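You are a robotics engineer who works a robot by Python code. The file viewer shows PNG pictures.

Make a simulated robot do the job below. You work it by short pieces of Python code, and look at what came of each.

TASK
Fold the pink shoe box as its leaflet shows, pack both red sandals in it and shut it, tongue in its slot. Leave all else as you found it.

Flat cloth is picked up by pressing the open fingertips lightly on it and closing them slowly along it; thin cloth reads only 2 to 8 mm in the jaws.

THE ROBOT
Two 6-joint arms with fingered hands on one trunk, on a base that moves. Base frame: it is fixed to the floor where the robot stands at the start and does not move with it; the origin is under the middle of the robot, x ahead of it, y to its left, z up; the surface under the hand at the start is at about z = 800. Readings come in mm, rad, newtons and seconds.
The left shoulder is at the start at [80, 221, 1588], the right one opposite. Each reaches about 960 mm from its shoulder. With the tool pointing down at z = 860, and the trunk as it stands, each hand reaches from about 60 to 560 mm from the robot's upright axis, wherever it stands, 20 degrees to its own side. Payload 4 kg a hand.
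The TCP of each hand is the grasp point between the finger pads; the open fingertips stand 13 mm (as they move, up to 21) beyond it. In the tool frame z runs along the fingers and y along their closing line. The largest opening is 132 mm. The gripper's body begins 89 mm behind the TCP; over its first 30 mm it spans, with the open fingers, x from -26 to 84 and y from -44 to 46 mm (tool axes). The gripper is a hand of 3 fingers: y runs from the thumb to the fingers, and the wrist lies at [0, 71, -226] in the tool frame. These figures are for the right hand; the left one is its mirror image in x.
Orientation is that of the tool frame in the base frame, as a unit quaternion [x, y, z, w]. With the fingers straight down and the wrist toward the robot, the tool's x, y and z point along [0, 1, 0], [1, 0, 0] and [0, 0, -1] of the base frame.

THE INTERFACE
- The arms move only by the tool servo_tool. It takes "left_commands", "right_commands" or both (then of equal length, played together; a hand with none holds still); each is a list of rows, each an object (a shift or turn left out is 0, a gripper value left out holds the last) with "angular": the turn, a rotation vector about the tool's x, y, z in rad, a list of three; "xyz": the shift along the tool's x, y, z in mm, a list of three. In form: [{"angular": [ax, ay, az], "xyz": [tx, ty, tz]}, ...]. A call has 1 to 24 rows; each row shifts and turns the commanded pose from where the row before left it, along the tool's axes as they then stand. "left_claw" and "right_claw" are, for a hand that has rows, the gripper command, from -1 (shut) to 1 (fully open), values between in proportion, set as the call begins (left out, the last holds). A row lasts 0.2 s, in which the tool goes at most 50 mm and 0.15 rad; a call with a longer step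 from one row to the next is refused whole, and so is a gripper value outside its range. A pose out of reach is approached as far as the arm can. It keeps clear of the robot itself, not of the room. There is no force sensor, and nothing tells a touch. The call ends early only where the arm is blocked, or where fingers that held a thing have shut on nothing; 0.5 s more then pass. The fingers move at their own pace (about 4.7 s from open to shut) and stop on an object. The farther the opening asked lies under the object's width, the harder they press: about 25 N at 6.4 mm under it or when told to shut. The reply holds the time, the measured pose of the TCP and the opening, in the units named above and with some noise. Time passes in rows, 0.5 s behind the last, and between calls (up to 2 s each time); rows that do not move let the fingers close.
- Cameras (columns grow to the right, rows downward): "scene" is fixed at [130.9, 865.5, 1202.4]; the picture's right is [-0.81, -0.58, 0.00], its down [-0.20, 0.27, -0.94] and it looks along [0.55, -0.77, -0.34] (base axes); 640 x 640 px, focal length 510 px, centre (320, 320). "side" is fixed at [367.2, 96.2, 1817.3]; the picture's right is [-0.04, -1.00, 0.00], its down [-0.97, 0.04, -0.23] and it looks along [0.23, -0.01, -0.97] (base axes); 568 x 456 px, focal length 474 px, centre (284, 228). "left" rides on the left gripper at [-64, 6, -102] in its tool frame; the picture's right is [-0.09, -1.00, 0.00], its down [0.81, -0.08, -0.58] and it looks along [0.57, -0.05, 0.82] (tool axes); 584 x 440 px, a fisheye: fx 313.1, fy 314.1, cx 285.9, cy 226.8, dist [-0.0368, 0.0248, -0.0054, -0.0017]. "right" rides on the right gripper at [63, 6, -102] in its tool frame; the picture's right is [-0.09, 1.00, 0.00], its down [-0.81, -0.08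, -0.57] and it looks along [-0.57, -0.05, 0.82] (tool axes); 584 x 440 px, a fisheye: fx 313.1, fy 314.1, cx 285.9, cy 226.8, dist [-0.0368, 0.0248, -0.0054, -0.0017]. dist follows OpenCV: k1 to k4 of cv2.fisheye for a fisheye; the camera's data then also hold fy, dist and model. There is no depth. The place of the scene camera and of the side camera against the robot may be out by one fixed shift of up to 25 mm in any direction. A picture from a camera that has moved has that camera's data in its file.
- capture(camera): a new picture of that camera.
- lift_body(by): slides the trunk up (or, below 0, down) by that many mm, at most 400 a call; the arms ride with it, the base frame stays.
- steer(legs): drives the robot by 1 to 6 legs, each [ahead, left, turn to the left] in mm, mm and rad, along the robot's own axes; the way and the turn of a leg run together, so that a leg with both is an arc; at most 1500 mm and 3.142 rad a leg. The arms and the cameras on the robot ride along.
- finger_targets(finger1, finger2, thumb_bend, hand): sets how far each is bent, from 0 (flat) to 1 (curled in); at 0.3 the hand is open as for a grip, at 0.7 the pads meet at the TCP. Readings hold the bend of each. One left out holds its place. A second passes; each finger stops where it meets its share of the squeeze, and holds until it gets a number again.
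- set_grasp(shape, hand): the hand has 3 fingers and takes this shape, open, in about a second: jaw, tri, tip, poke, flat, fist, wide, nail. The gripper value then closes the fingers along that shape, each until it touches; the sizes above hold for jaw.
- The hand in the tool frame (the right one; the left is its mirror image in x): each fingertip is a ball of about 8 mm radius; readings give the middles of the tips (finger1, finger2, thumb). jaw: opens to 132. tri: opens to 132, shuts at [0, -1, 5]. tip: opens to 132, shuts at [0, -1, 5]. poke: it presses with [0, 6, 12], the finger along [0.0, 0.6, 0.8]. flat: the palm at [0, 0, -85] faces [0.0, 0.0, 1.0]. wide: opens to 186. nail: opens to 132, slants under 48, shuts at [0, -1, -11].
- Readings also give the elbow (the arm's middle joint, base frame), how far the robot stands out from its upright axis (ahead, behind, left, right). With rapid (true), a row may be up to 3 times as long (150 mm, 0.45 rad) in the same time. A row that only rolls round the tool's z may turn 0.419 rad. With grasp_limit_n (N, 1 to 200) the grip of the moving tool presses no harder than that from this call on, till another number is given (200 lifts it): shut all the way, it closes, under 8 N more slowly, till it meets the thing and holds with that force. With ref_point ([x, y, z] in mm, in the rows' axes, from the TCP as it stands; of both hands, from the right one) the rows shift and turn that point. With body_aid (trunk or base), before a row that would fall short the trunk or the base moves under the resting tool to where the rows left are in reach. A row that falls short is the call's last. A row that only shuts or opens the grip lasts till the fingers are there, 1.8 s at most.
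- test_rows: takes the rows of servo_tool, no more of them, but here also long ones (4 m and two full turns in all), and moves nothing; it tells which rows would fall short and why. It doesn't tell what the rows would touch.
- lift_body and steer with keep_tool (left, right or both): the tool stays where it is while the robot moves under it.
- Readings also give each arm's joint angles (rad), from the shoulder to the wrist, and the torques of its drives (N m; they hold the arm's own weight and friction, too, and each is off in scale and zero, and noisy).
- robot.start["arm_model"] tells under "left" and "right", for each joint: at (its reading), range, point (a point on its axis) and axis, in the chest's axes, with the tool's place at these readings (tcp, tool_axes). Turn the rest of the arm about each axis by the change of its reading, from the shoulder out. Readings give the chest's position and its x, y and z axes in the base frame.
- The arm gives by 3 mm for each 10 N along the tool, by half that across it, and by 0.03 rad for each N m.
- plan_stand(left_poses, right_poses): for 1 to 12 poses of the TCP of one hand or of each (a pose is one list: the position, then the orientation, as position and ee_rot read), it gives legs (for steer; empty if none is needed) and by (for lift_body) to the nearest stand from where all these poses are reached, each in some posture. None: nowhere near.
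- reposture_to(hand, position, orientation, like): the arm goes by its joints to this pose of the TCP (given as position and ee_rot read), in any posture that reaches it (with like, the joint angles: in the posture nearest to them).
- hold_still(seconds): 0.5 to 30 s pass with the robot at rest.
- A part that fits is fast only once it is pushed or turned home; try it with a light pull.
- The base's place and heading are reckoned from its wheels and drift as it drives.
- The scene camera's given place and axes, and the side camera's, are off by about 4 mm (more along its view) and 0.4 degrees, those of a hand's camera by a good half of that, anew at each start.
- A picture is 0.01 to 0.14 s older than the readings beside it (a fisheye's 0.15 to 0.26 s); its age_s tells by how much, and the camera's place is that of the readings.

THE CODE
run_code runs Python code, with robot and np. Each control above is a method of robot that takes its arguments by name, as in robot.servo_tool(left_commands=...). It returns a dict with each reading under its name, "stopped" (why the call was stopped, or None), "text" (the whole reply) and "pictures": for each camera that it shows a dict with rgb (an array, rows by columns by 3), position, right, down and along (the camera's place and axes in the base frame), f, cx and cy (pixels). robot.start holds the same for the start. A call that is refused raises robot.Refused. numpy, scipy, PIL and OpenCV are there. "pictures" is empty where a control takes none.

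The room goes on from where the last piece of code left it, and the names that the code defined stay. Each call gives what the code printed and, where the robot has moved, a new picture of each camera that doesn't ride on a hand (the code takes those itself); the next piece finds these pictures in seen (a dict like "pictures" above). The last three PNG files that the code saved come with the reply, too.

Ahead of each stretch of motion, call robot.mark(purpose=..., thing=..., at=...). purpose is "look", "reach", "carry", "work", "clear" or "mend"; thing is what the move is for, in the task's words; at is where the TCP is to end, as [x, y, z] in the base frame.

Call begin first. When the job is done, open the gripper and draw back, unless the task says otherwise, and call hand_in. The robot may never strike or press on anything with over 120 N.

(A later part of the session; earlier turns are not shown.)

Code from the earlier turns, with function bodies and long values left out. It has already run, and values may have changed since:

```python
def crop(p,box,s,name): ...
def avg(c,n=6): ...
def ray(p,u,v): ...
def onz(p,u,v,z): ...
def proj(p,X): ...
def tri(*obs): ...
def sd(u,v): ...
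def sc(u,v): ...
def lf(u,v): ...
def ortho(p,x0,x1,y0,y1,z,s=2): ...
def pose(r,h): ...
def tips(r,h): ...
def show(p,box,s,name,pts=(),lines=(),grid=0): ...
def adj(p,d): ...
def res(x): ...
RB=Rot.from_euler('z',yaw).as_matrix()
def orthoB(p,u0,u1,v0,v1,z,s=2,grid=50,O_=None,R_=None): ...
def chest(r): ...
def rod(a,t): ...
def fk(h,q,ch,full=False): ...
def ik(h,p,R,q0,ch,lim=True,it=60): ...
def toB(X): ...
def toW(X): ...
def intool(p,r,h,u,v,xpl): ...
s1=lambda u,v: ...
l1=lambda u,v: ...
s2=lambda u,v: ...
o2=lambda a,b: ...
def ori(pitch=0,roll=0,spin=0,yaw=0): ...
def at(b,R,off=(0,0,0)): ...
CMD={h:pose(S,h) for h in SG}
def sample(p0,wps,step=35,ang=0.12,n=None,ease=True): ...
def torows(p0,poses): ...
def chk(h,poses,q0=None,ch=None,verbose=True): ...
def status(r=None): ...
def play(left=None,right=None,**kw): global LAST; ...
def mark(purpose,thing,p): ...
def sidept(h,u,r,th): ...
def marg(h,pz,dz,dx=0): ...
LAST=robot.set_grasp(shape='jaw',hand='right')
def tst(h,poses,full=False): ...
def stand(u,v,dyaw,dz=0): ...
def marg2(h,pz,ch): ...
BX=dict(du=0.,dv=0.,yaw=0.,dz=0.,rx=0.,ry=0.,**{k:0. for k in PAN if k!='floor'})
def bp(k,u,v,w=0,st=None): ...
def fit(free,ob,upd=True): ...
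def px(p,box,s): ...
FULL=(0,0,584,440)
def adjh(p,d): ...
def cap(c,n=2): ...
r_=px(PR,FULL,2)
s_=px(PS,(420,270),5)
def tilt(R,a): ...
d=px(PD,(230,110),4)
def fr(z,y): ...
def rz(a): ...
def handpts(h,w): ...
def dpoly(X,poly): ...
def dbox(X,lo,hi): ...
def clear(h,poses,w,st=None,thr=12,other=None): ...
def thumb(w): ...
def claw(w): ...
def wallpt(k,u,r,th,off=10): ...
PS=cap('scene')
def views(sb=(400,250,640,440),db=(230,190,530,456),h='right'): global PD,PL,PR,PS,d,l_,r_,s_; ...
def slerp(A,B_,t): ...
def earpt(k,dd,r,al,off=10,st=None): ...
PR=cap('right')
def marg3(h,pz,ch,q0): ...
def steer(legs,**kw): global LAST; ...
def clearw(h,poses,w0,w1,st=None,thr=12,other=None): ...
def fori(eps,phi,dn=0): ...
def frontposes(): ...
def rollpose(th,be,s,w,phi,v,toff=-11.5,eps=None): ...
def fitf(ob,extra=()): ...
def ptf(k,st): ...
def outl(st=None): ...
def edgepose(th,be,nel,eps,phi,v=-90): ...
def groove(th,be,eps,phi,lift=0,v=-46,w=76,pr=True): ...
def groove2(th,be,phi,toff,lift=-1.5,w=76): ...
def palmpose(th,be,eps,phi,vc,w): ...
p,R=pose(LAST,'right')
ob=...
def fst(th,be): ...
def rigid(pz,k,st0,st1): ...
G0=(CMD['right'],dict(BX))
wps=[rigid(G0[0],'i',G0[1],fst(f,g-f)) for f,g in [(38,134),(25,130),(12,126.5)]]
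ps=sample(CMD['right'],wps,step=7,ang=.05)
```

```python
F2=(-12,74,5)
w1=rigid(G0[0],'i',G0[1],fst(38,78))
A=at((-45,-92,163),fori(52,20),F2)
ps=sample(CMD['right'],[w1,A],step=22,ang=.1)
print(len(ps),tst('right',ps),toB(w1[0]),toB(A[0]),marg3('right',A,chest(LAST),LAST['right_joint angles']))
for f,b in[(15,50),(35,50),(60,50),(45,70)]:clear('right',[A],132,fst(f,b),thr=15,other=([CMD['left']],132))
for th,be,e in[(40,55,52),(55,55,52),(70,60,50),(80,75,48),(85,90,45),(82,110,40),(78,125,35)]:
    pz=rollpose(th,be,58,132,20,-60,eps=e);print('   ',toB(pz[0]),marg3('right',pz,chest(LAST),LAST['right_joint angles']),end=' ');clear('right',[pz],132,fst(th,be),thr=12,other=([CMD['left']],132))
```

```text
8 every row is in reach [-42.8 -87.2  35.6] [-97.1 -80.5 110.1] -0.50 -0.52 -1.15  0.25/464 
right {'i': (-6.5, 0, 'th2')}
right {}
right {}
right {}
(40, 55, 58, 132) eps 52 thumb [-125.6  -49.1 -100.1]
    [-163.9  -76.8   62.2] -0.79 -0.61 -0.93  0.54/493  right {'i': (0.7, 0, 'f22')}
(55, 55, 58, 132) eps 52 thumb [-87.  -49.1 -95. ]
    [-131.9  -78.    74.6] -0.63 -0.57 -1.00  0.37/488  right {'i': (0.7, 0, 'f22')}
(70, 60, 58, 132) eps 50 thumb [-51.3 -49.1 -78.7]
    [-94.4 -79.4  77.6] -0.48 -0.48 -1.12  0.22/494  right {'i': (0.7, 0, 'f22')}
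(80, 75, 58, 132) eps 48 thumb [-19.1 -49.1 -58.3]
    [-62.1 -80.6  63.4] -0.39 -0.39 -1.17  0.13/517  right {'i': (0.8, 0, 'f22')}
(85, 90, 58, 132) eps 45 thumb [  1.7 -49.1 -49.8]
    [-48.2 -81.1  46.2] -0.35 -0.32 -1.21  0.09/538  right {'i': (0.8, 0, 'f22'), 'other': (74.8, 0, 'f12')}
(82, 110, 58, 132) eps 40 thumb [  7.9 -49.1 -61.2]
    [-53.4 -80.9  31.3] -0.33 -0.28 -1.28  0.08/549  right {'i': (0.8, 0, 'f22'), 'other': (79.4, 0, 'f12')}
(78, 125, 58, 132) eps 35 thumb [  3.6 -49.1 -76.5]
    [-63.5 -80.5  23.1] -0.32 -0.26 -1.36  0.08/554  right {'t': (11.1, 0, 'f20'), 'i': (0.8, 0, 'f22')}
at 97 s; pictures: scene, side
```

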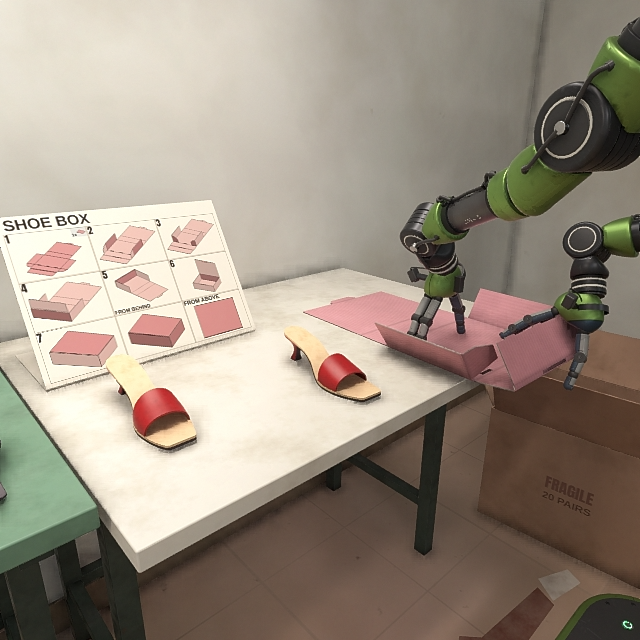

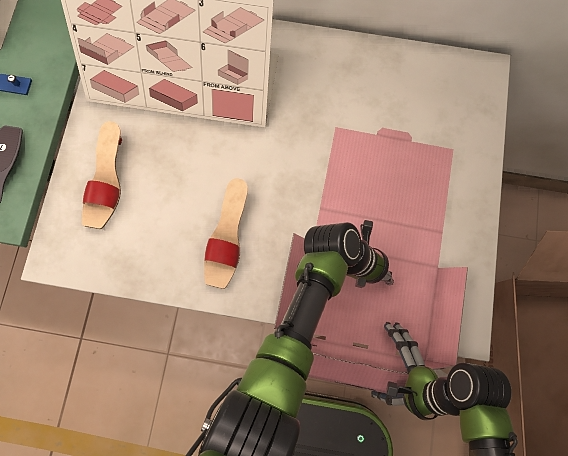

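```python
A=at((-50,-92,163),fori(44,22),F2)
ps=sample(CMD['right'],[w1,A],step=20,ang=.1)
t_=tst('right',ps);print(t_)
assert 'every row' in t_
mark('reach','inner flap of the pink shoe box',A)
play(right=ps);status();BX.update(fst(50,52));views(db=(230,190,530,456))
```

```text
every row is in reach
t 99.0 stopped None chest [-56.7, 40.5, 1527.5]
left B [107.3   4.3  12.1] err [4.5 2.7 5.1] rot [ 0.  -0.2  0.2] w 131.9 [0.3, 0.3, 0.28]
   tipsB [[122.4, 77.2, 6.9], [99.3, 78.6, 6.7], [103.3, -71.0, 7.8]] tool [[-11.5, 73.5, 5.6], [11.6, 73.8, 5.7], [0.3, -75.4, 4.0]]
   q [-0.26, 0.464, 0.0, 0.703, 0.763, -1.134, 1.449] tau [-1.09, 8.02, 0.07, 1.11, 0.26, -0.42, -0.03]
right B [-109.2  -77.8  117.1] err [ 0.   2.7 -1.1] rot [-0.1 -0.1 -0.4] w 131.9 [0.29, 0.3, 0.21]
   tipsB [[-55.2, -67.1, 168.4], [-50.5, -89.5, 162.5], [-159.7, -73.6, 61.9]] tool [[11.9, 74.1, 5.1], [-11.7, 74.0, 4.5], [0.3, -74.8, 4.9]]
   q [-0.457, -0.515, 0.0, 2.014, 0.243, -1.333, 0.208] tau [-0.87, -0.73, -0.33, 7.78, 0.34, 0.34, -0.16]
at 99 s; pictures: scene, side, a.png, b.png, c.png
```

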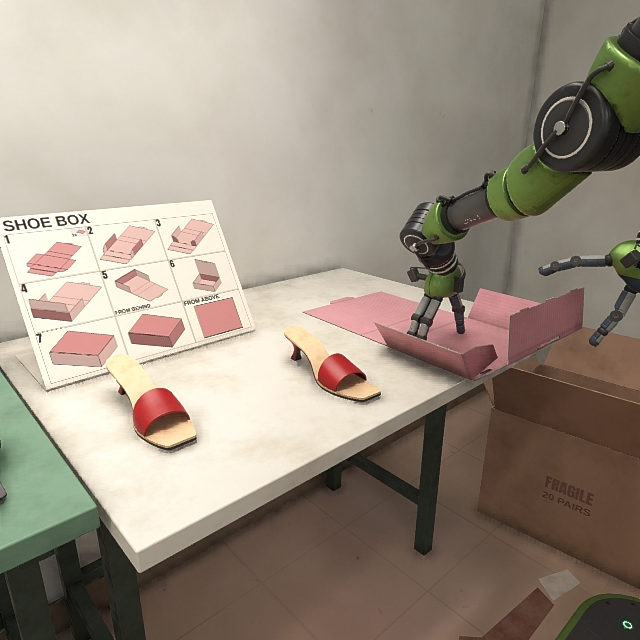

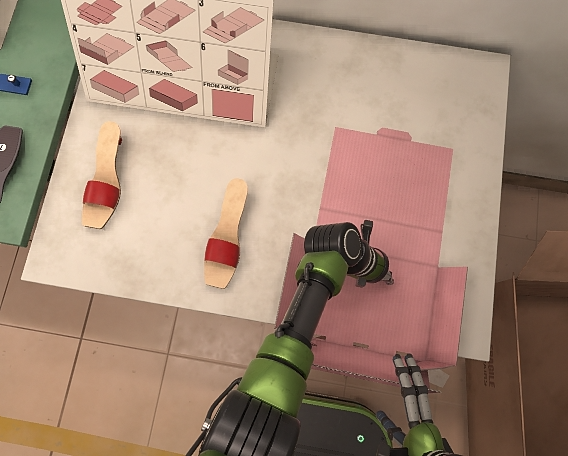

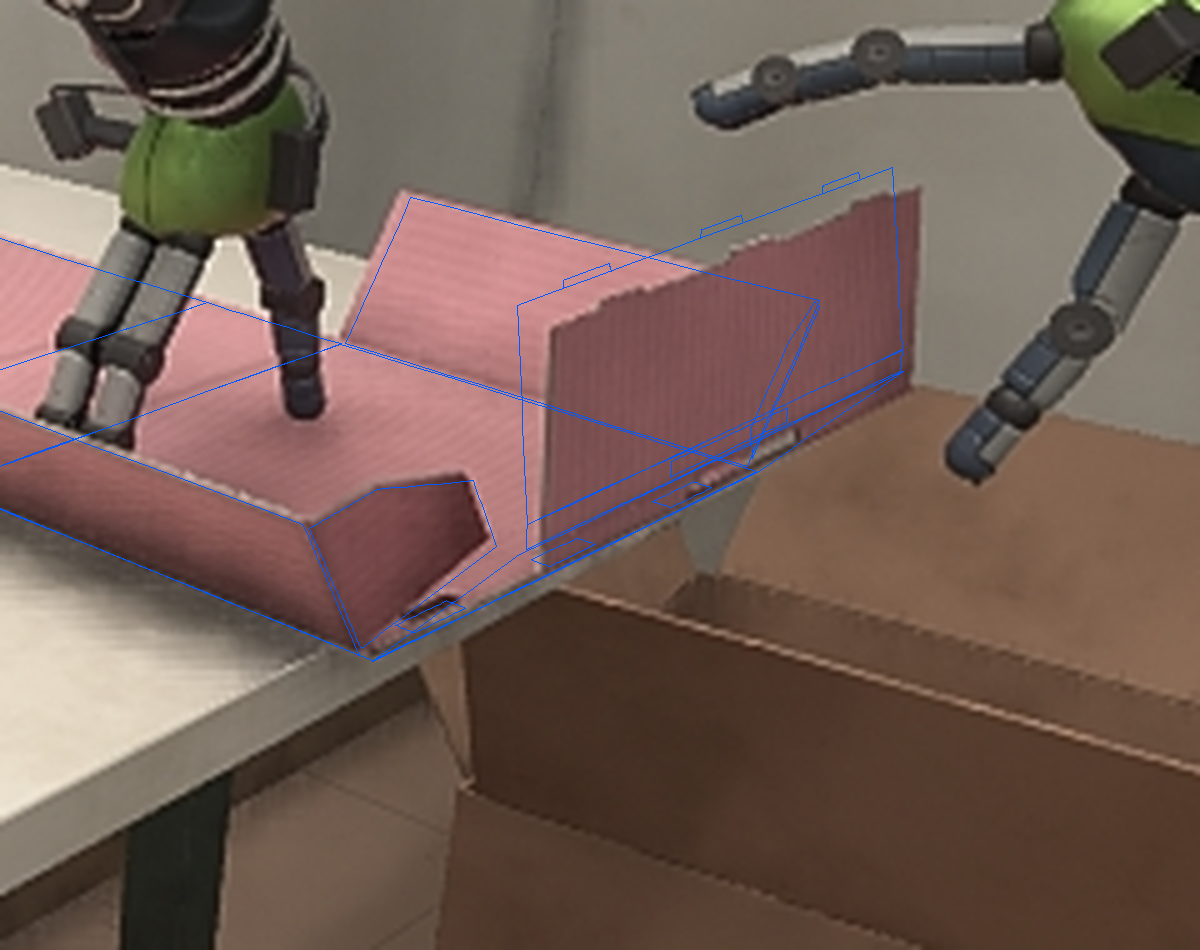

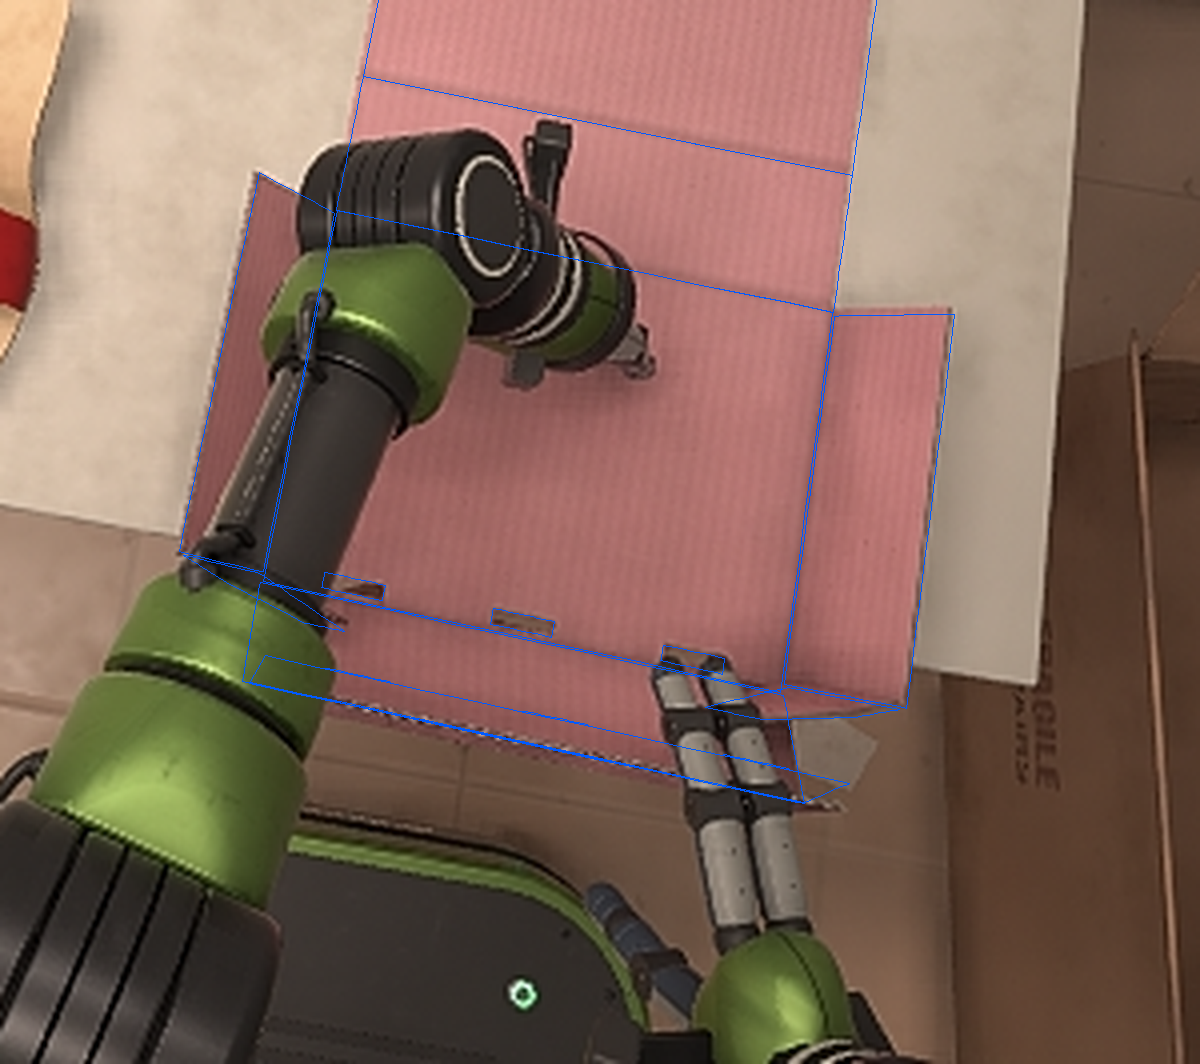

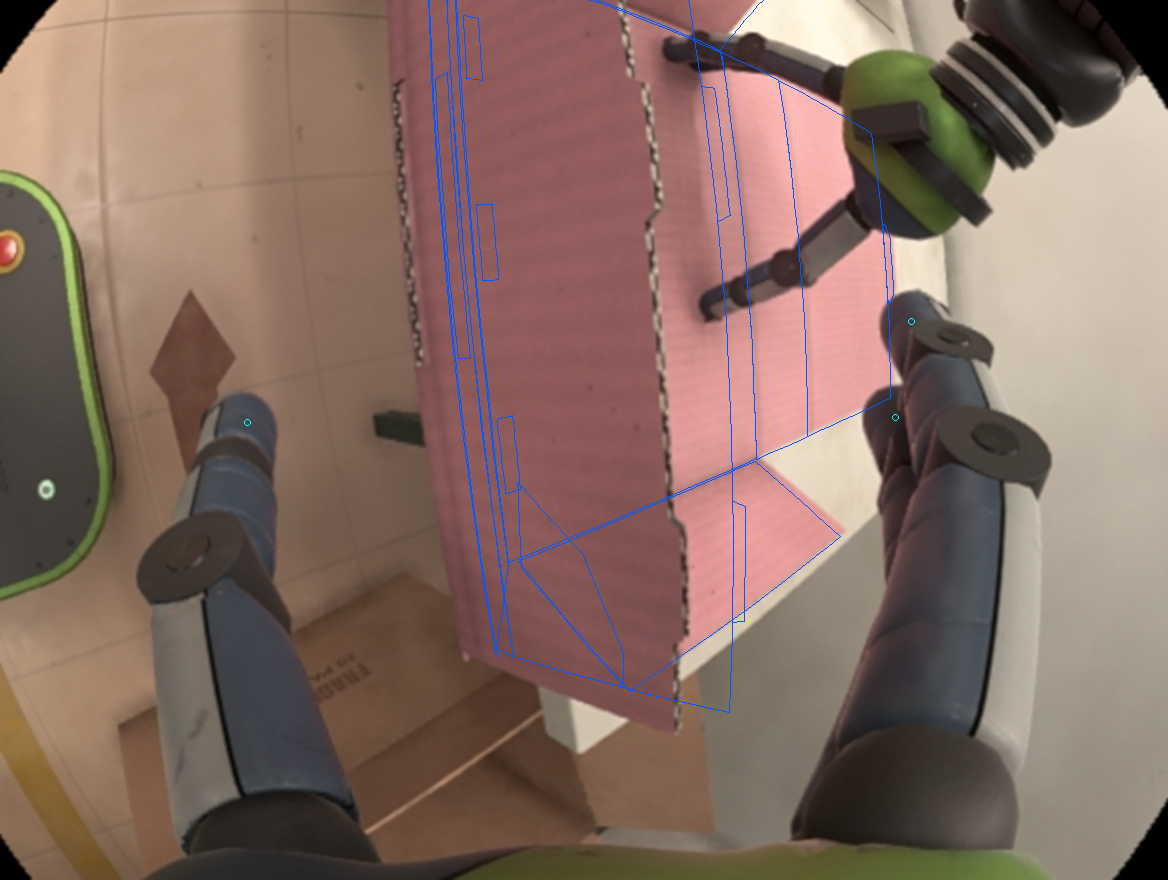

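```python
BX.update(f=44,t=50,i=0)
ob=[(('i',-158.7,130.8),s_(550,328)),(('i',-158.7,-130.8),s_(918,187)),(('f',-78,137),s_(539,570)),(('f',-78,-137),s_(910,385)),(('i',-158.7,-130.8),r_(679,733)),(('f',-78,-137),r_(467,660))]
fit(['f','t'],ob)
f0,b0=BX['f'],BX['t']
print(bp('i',-161.5,-60))
wps=[at((-105,-90,152),fori(40,24),F2),at((-118,-89,128),fori(40,24),F2)]
sts=[(f0,b0,40),(60,58,40),(75,70,40),(82,88,40),(82,108,36),(80,122,30)]
wps+=[rollpose(th,be,57,132,22,-60,eps=e) for th,be,e in sts]
ps=sample(CMD['right'],wps,step=[25,15,10,16,16,16,14,12],ang=.1)
print(len(ps),tst('right',ps))
clear('right',ps[:6],132,thr=15)
for w_ in wps:print(marg3('right',w_,chest(LAST),LAST['right_joint angles']))
```

```text
{'f': 43.0, 't': 53.4} res [[0.8, 0.8], [1.6, 0.3], [-0.9, 1.8], [1.5, 1.2], [0.6, -0.6], [0.9, -1.5]]
[-95.2 -88.9 133.9]
(np.float64(43.01354448138416), np.float64(53.37561970063975), 57, 132) eps 40 thumb [-149.9  -49.2 -100.4]
(60, 58, 57, 132) eps 40 thumb [-102.1  -49.2  -97.2]
(75, 70, 57, 132) eps 40 thumb [-53.6 -49.2 -78.7]
(82, 88, 57, 132) eps 40 thumb [-18.1 -49.2 -63.1]
(82, 108, 57, 132) eps 36 thumb [ -4.3 -49.2 -66.9]
(80, 122, 57, 132) eps 30 thumb [ -7.9 -49.2 -78.7]
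17 every row is in reach
right {'i': (4.7, 5, 'f22')}
-0.51 -0.62 -1.32  0.23/437 
-0.57 -0.63 -1.23  0.25/456 
-0.58 -0.59 -1.23  0.30/468 
-0.45 -0.50 -1.33  0.19/471 
-0.36 -0.39 -1.37  0.10/496 
-0.32 -0.32 -1.34  0.05/526 
-0.30 -0.27 -1.38  0.04/545 
-0.28 -0.23 -1.49  0.05/553
at 99 s; pictures: scene, side
```

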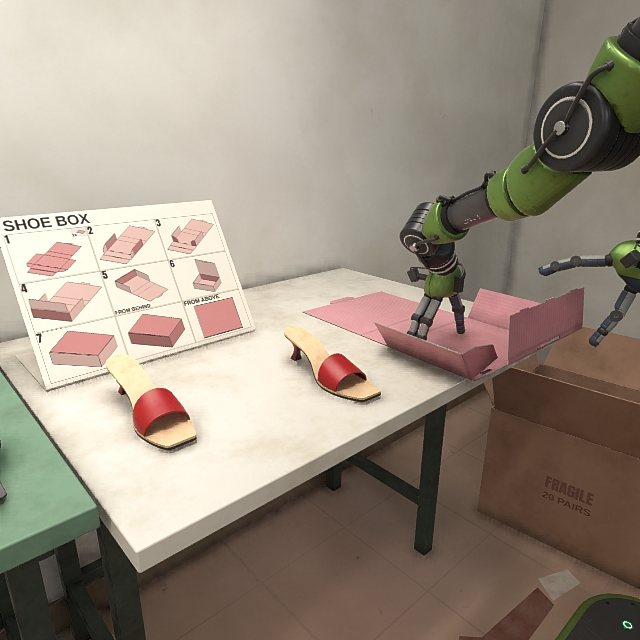

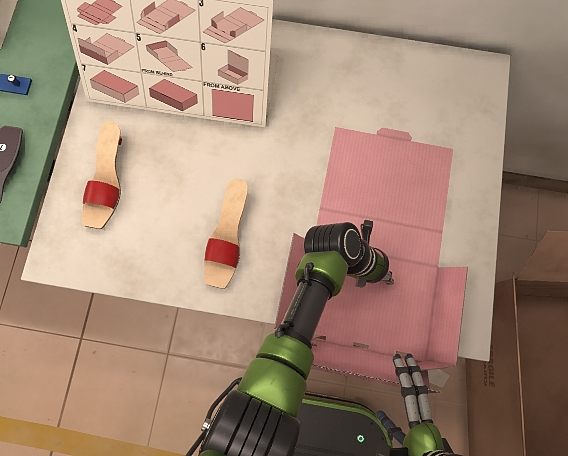

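```python
wps=[at((-103,-90,153),fori(40,24),F2),at((-116,-89,134),fori(40,24),F2)]
sts=[(f0,b0,40,63),(60,58,40,62),(75,70,40,60),(83,88,40,58),(85,106,36,57),(83,120,30,56)]
wps+=[rollpose(th,be,s,132,22,-60,eps=e) for th,be,e,s in sts]
ps=sample(CMD['right'],wps,step=[25,12,8,15,15,15,12,10],ang=.1)
t_=tst('right',ps);print(len(ps),t_);assert 'every row' in t_
clear('right',ps[:6],132,thr=15)
mark('work','inner flap of the pink shoe box',wps[-1])
play(right=ps);status();BX.update(fst(83,120));views()
```

```text
(np.float64(43.01354448138416), np.float64(53.37561970063975), 63, 132) eps 40 thumb [-153.5  -49.2  -95.6]
(60, 58, 62, 132) eps 40 thumb [-104.8  -49.2  -92.9]
(75, 70, 60, 132) eps 40 thumb [-54.6 -49.2 -75.9]
(83, 88, 58, 132) eps 40 thumb [-15.9 -49.2 -60.8]
(85, 106, 57, 132) eps 36 thumb [  0.4 -49.2 -63.1]
(83, 120, 56, 132) eps 30 thumb [ -3.2 -49.2 -76.2]
18 every row is in reach
right {'i': (5.4, 5, 'f22')}
t 103.3 stopped None chest [-56.2, 40.7, 1527.5]
left B [107.2   4.3  12. ] err [4.4 2.6 5. ] rot [ 0.2 -0.3  0.2] w 132.0 [0.3, 0.3, 0.3]
   tipsB [[122.3, 77.2, 7.0], [98.6, 79.6, 7.5], [103.2, -71.0, 7.5]] tool [[-11.5, 73.5, 5.6], [12.3, 74.8, 4.9], [0.3, -75.4, 4.0]]
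   q [-0.26, 0.463, 0.0, 0.709, 0.761, -1.134, 1.45] tau [-0.66, 8.64, 0.04, 0.66, -0.04, -0.37, -0.02]
right B [-62.  -79.   31.5] err [-0.1  1.9  0.4] rot [ 0.1 -0.1 -0.2] w 131.9 [0.29, 0.28, 0.21]
   tipsB [[2.7, -68.7, 68.5], [7.7, -91.3, 62.3], [-124.4, -74.3, -9.9]] tool [[11.9, 74.1, 5.1], [-11.9, 76.2, 4.4], [0.3, -74.8, 4.9]]
   q [-0.286, -0.237, 0.0, 1.614, 0.344, -1.482, 0.058] tau [-1.1, 3.87, -0.48, 4.84, 0.19, -0.73, 0.13]
at 104 s; pictures: scene, side, a.png, b.png, c.png
```

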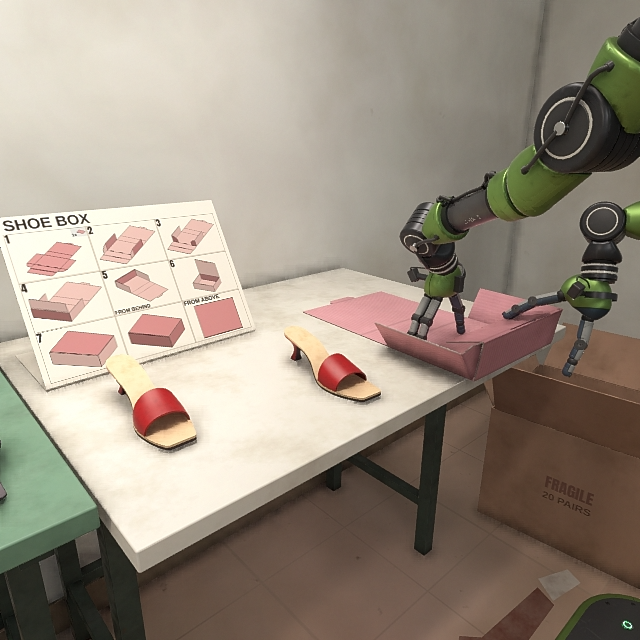

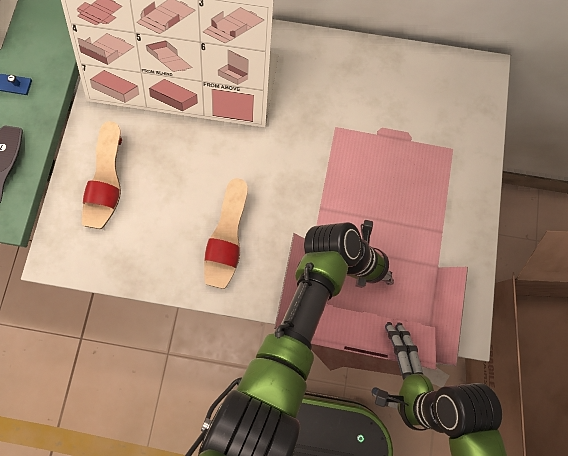

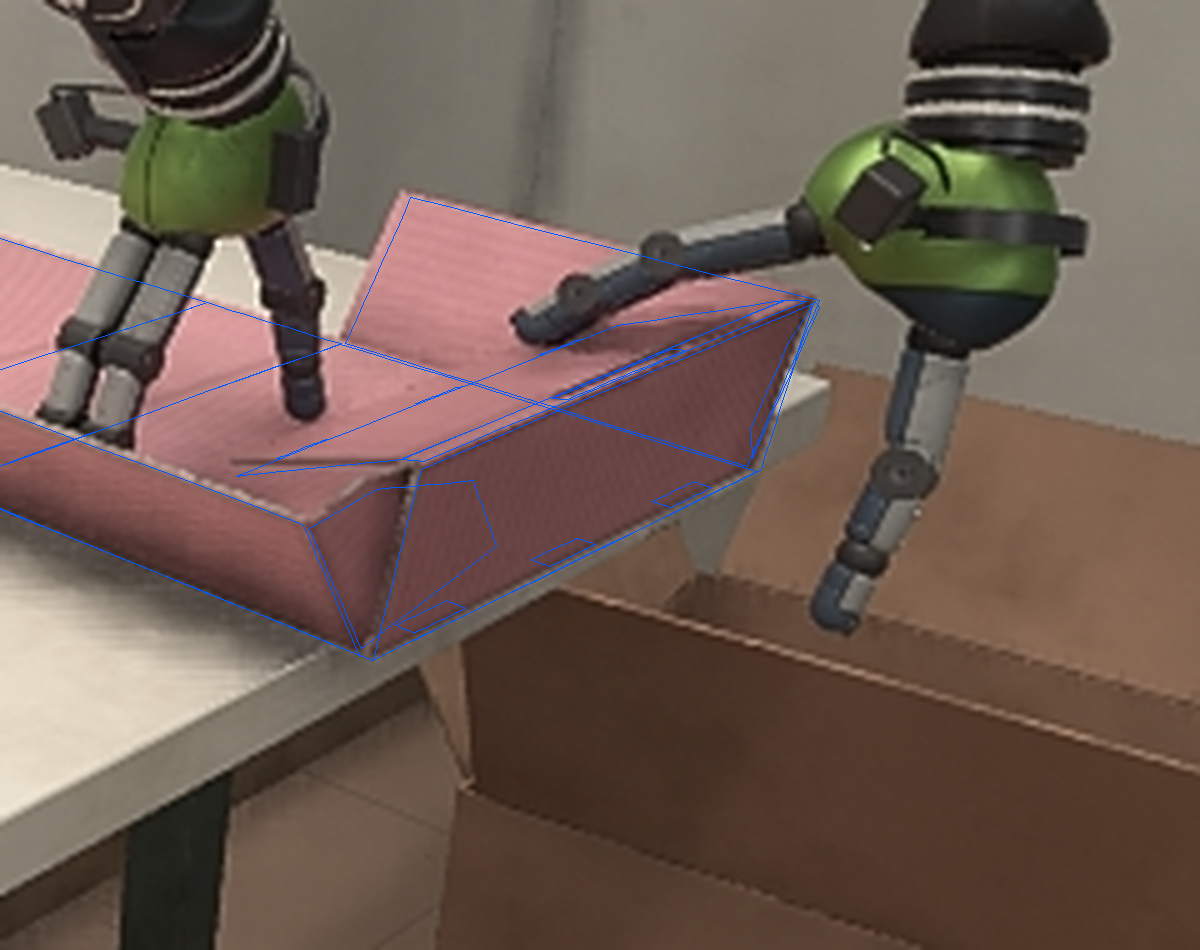

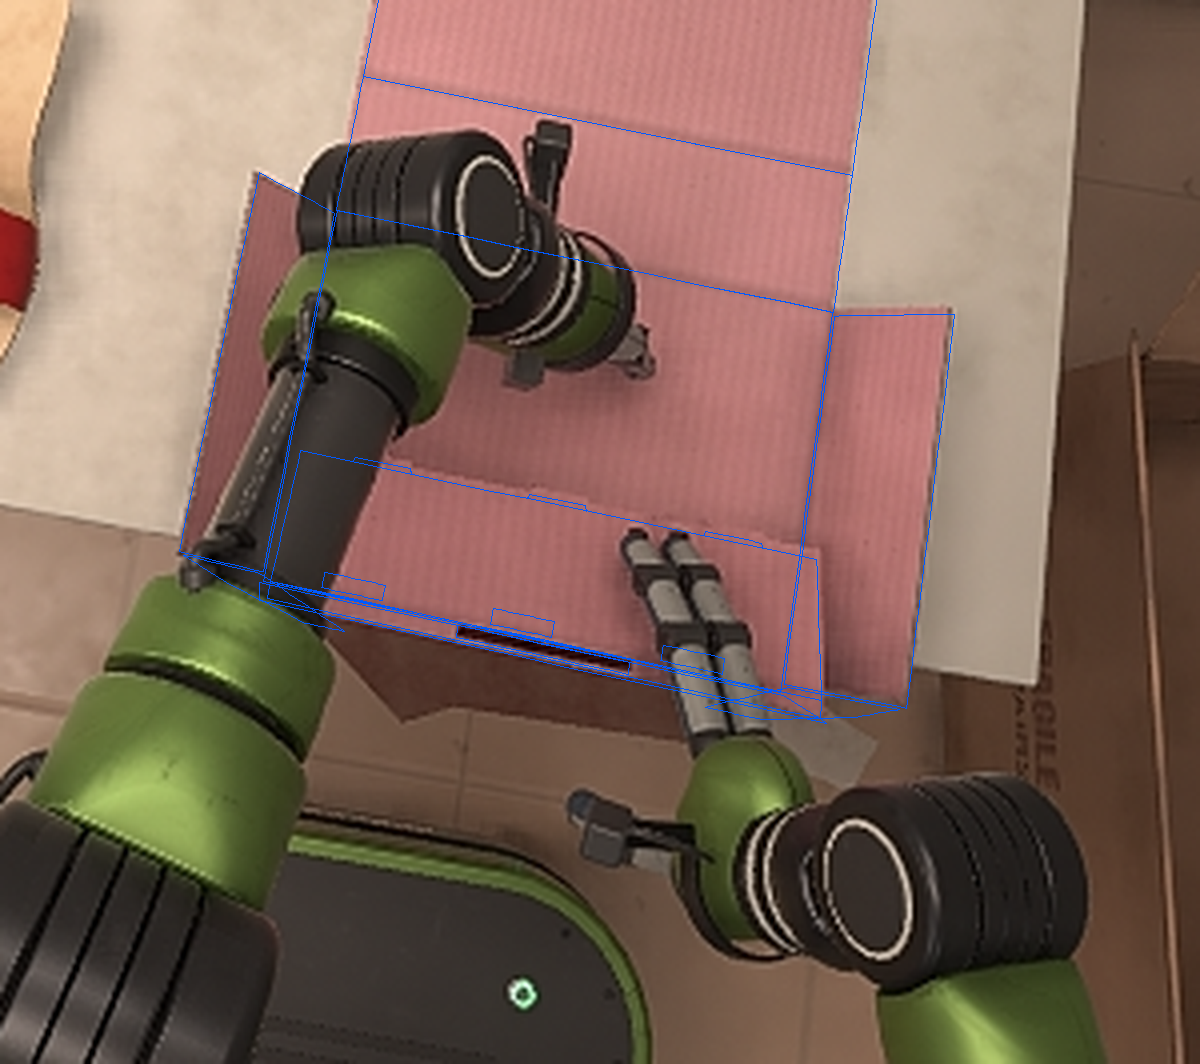

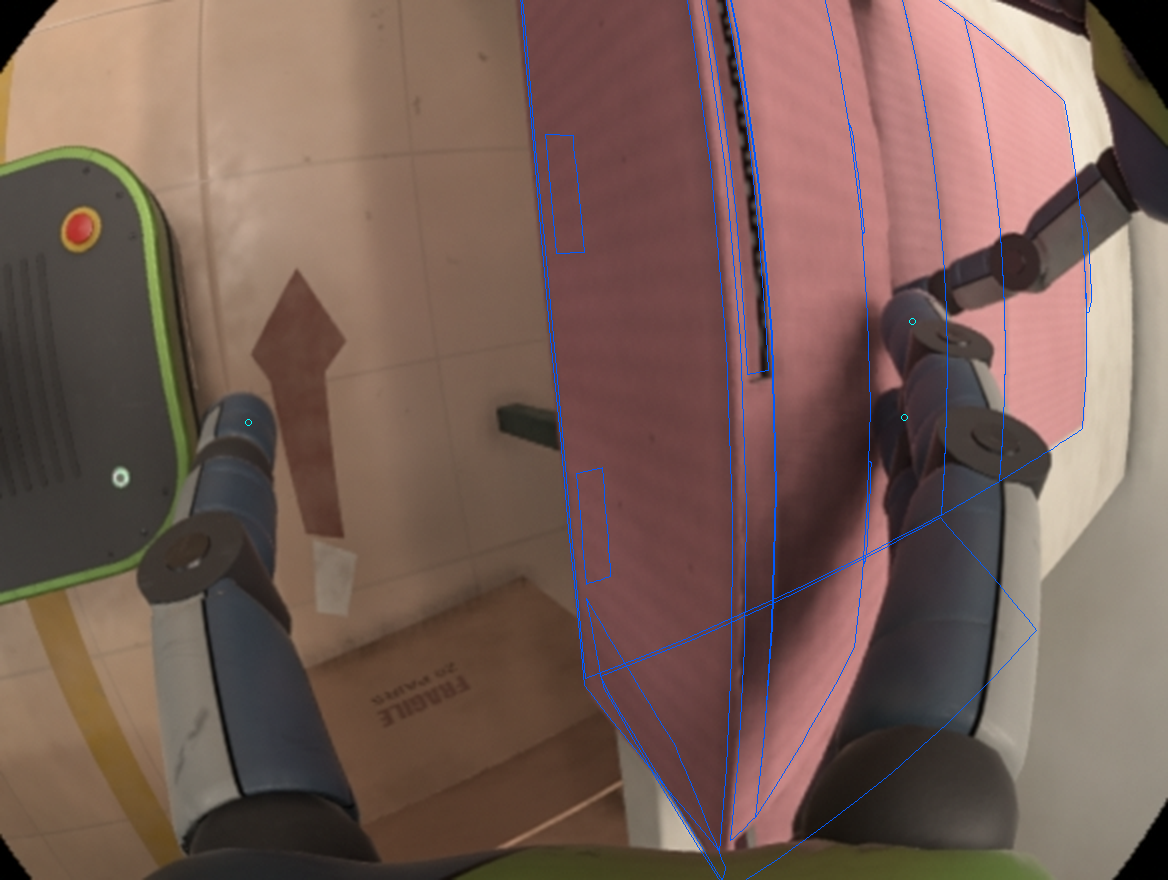

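```python
ob=[(('i',-158.7,130.8),s_(232,462)),(('f',-78,137),s_(412,468)),(('i',-158.7,-130.8),d(820,548)),(('t',-82,41.5),d(457,632)),(('t',-82,-41.5),d(629,668))]
fit(['f','t'],ob)
R_,t_=ptf('i',BX);print((toB(tips(LAST,'right'))-t_)@R_)
import io,contextlib
def quiet(f,*a,**k):
    with contextlib.redirect_stdout(io.StringIO()):return f(*a,**k)
for th,be,s,w,e in[(83,120,56,132,30),(83,122,55,100,30),(82,128,54,70,30),(82,135,52,50,28),(82,150,51,36,22),(82,165,50,23,15),(84,180,50,12,8)]:
    pz=rollpose(th,be,s,w,24,-60,eps=e);print('   ',toB(pz[0]),marg3('right',pz,chest(LAST),LAST['right_joint angles']),end=' ');clear('right',[pz],w,fst(th,be),thr=12,other=([CMD['left']],132))
```

```text
{'f': 84.2, 't': 105.3} res [[-0.3, -0.2], [1.0, -0.2], [0.2, 1.3], [0.2, -0.9], [0.2, -0.6]]
[[-134.7  -36.2  -11.1]
 [-142.3  -58.5   -7.3]
 [ -41.2  -46.5  105. ]]
(83, 120, 56, 132) eps 30 thumb [ -3.5 -49.4 -76.3]
    [-62.1 -81.2  31.4] -0.25 -0.23 -1.49 -0.01/556  right {'i': (0.7, 0, 'f22')}
(83, 122, 55, 100) eps 30 thumb [-14.4 -49.4 -48.5]
    [-49.6 -81.7  37.6] -0.24 -0.20 -1.52 -0.01/557  right {'i': (0.8, 0, 'f22')}
(82, 128, 54, 70) eps 30 thumb [-22.  -49.4 -24.9]
    [-40.4 -82.   40. ] -0.23 -0.18 -1.53 -0.01/559  right {'i': (0.7, 0, 'f22')}
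(82, 135, 52, 50) eps 28 thumb [-26.5 -49.4 -12.4]
    [-36.6 -82.2  40.2] -0.22 -0.15 -1.57 -0.01/564  right {'f': (2.6, 0, 'th2'), 'i': (0.7, 0, 'f22')}
(82, 150, 51, 36) eps 22 thumb [-26.  -49.4 -10.8]
    [-39.6 -82.   34.3] -0.20 -0.10 -1.66  0.01/578  right {'f': (1.0, 0, 'th2'), 'i': (0.7, 0, 'f22')}
(82, 165, 50, 23) eps 15 thumb [-27.4 -49.4  -9.8]
    [-43.6 -81.9  31.1] -0.19 -0.04 -1.77  0.03/593  right {'f': (0.1, 0, 'th2'), 'i': (0.7, 0, 'f22')}
(84, 180, 50, 12) eps 8 thumb [-26.8 -49.4 -11.2]
    [-48.6 -81.7  27.7] -0.17  0.02 -1.86  0.05/611  right {'f': (1.4, 0, 'th2'), 'i': (0.4, 0, 'f12')}
at 104 s; pictures: none, as the robot has not moved
```

```python
TB=np.array([(83,120,56,132,30),(83,122,55,100,30),(82,128,54,70,30),(82,135,53,50,28),(82,150,52,36,22),(82,165,52,23,15),(84,180,52,12,8)],float)
def rp(w):
    th,be,s,e=[np.interp(w,TB[::-1,3],TB[::-1,j]) for j in(0,1,2,4)];return quiet(rollpose,th,be,s,w,22,-60,eps=e)
ps=[rp(w) for w in np.linspace(126,36,17)]
t_=tst('right',ps);print(len(ps),t_);assert 'every row' in t_
mark('work','inner flap of the pink shoe box',ps[-1])
play(right=ps,right_claw=claw(34));status();BX.update(fst(82,150));views(h='left')
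```

```text
17 every row is in reach
t 107.6 stopped None chest [-56.2, 40.5, 1527.5]
left B [107.1   4.   12. ] err [4.3 2.3 5. ] rot [ 0.2 -0.3 -0. ] w 131.2 [0.3, 0.29, 0.31]
   tipsB [[122.5, 76.8, 7.0], [98.8, 78.6, 6.3], [102.9, -71.3, 7.5]] tool [[-11.5, 73.5, 5.6], [12.3, 74.1, 6.1], [0.3, -75.4, 4.0]]
   q [-0.262, 0.463, 0.0, 0.709, 0.759, -1.134, 1.452] tau [-0.67, 9.29, -0.38, 0.44, -0.12, -0.28, 0.01]
right B [-39.1 -80.7  33.9] err [-0.3  1.1  0.7] rot [-0.1 -0.1 -0.1] w 63.9 [0.43, 0.39, 0.62]
   tipsB [[10.1, -69.5, 52.8], [19.9, -92.2, 46.3], [-56.5, -79.0, 23.8]] tool [[11.8, 52.3, 5.7], [-12.6, 59.7, 6.7], [-0.1, -19.9, 3.0]]
   q [-0.236, -0.112, 0.0, 1.517, 0.374, -1.653, 0.059] tau [-0.78, 7.86, -0.74, 5.69, 0.14, -0.4, 0.06]
at 108 s; pictures: scene, side, a.png, b.png, c.png
```

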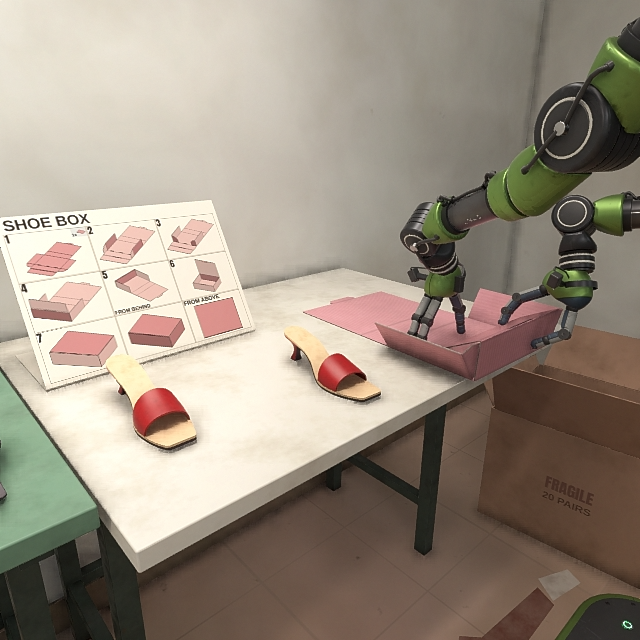

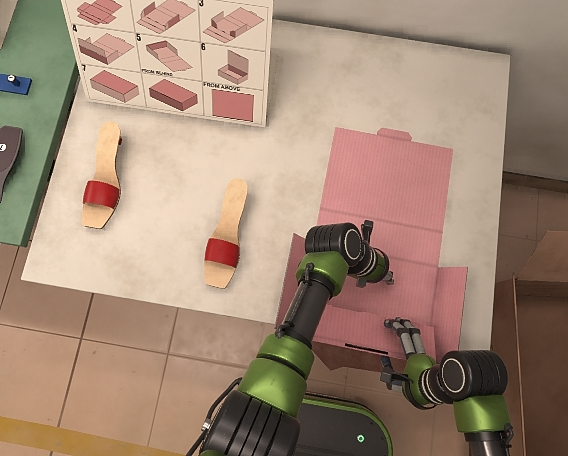

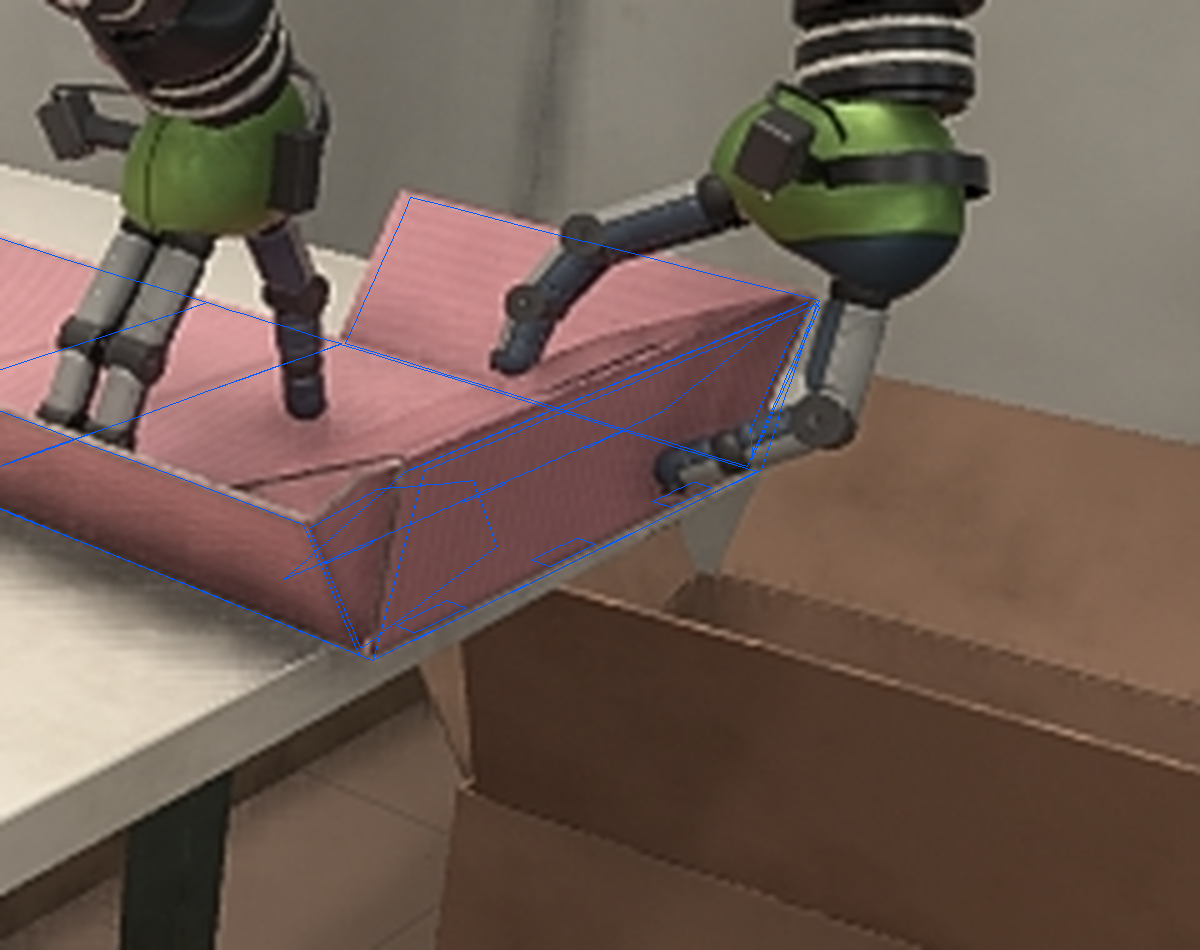

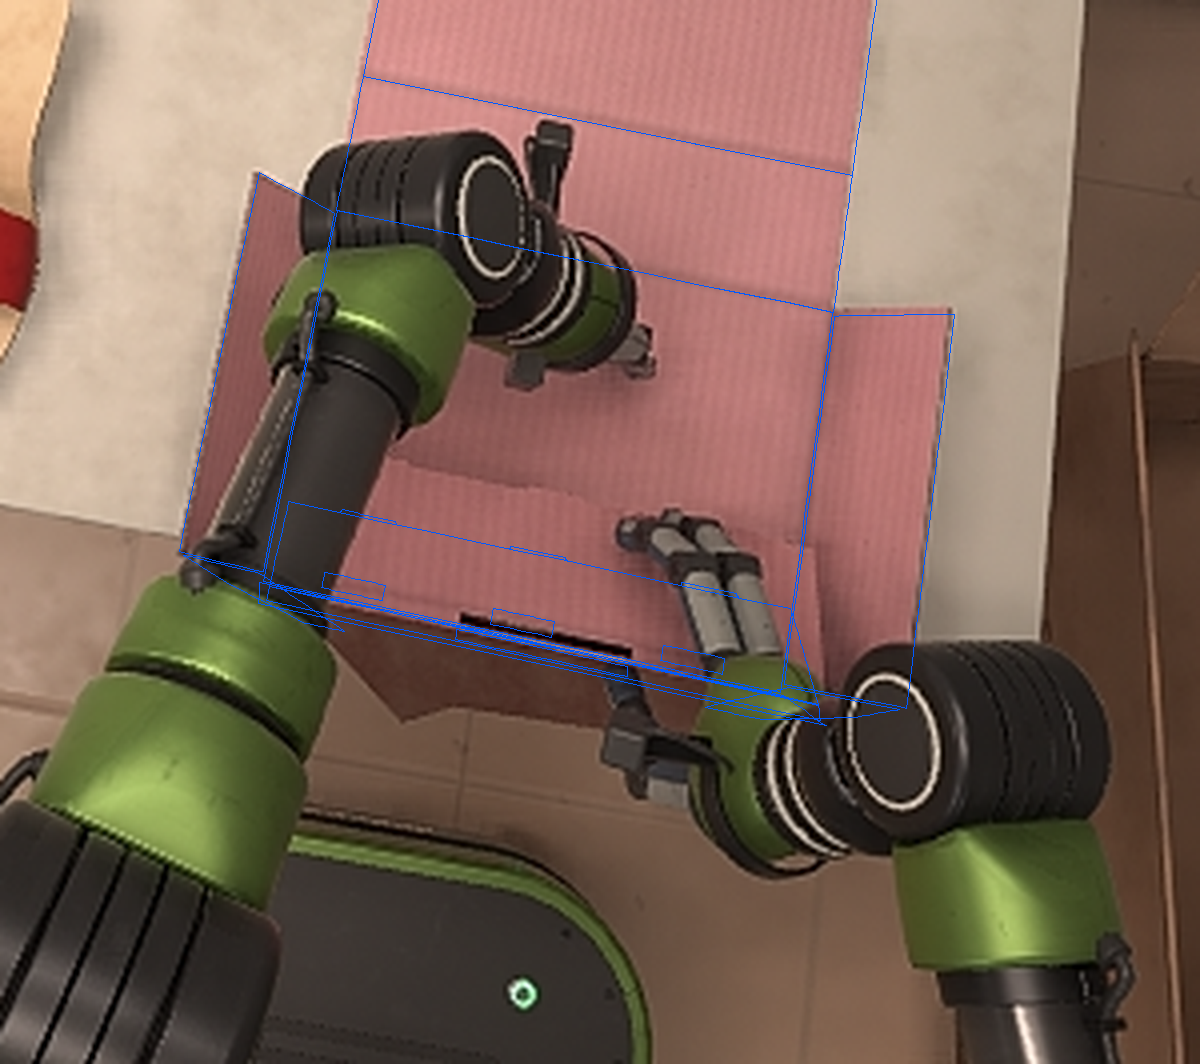

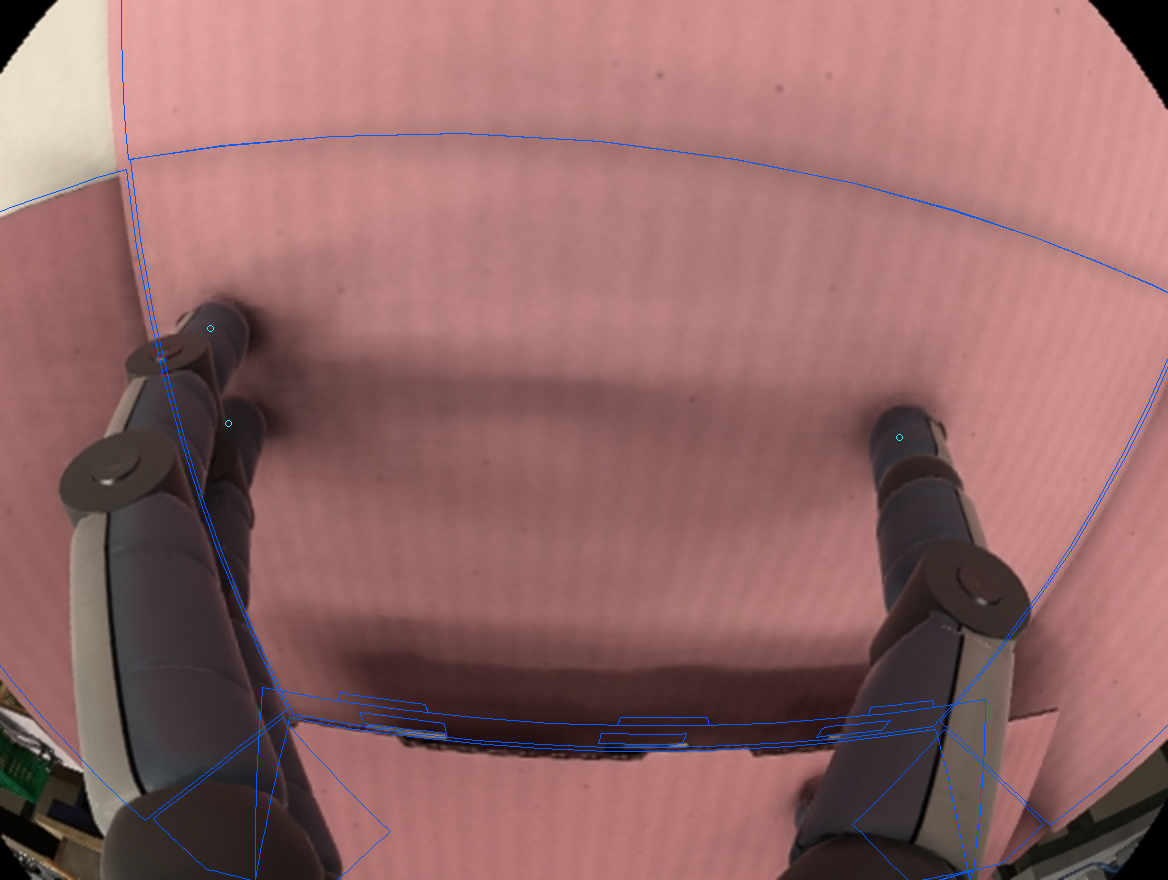

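```python
LAST=robot.hold_still(seconds=1.0);status();views(h='left')
```

```text
t 108.7 stopped None chest [-56.2, 40.7, 1527.5]
left B [107.1   4.1  11.7] err [4.3 2.5 4.7] rot [ 0.1 -0.4 -0.1] w 130.8 [0.3, 0.3, 0.31]
   tipsB [[122.6, 76.9, 6.6], [98.8, 78.1, 7.2], [102.7, -71.1, 7.3]] tool [[-11.5, 73.5, 5.6], [12.4, 73.4, 4.8], [0.3, -75.4, 4.0]]
   q [-0.26, 0.463, 0.0, 0.709, 0.761, -1.133, 1.45] tau [-0.55, 8.7, -0.06, 1.24, 0.1, -0.49, 0.03]
right B [-38.9 -79.9  33.5] err [-0.1  1.9  0.3] rot [-0.  -0.1 -0. ] w 60.2 [0.44, 0.4, 0.62]
   tipsB [[9.0, -69.3, 52.8], [18.0, -91.0, 46.9], [-56.4, -79.0, 23.1]] tool [[11.5, 51.2, 4.6], [-11.7, 58.1, 5.1], [-0.9, -20.1, 2.9]]
   q [-0.236, -0.112, 0.0, 1.517, 0.374, -1.656, 0.061] tau [-0.74, 10.89, -0.91, 6.64, 0.14, 0.32, -0.03]
at 109 s; pictures: scene, side, a.png, b.png, c.png
```

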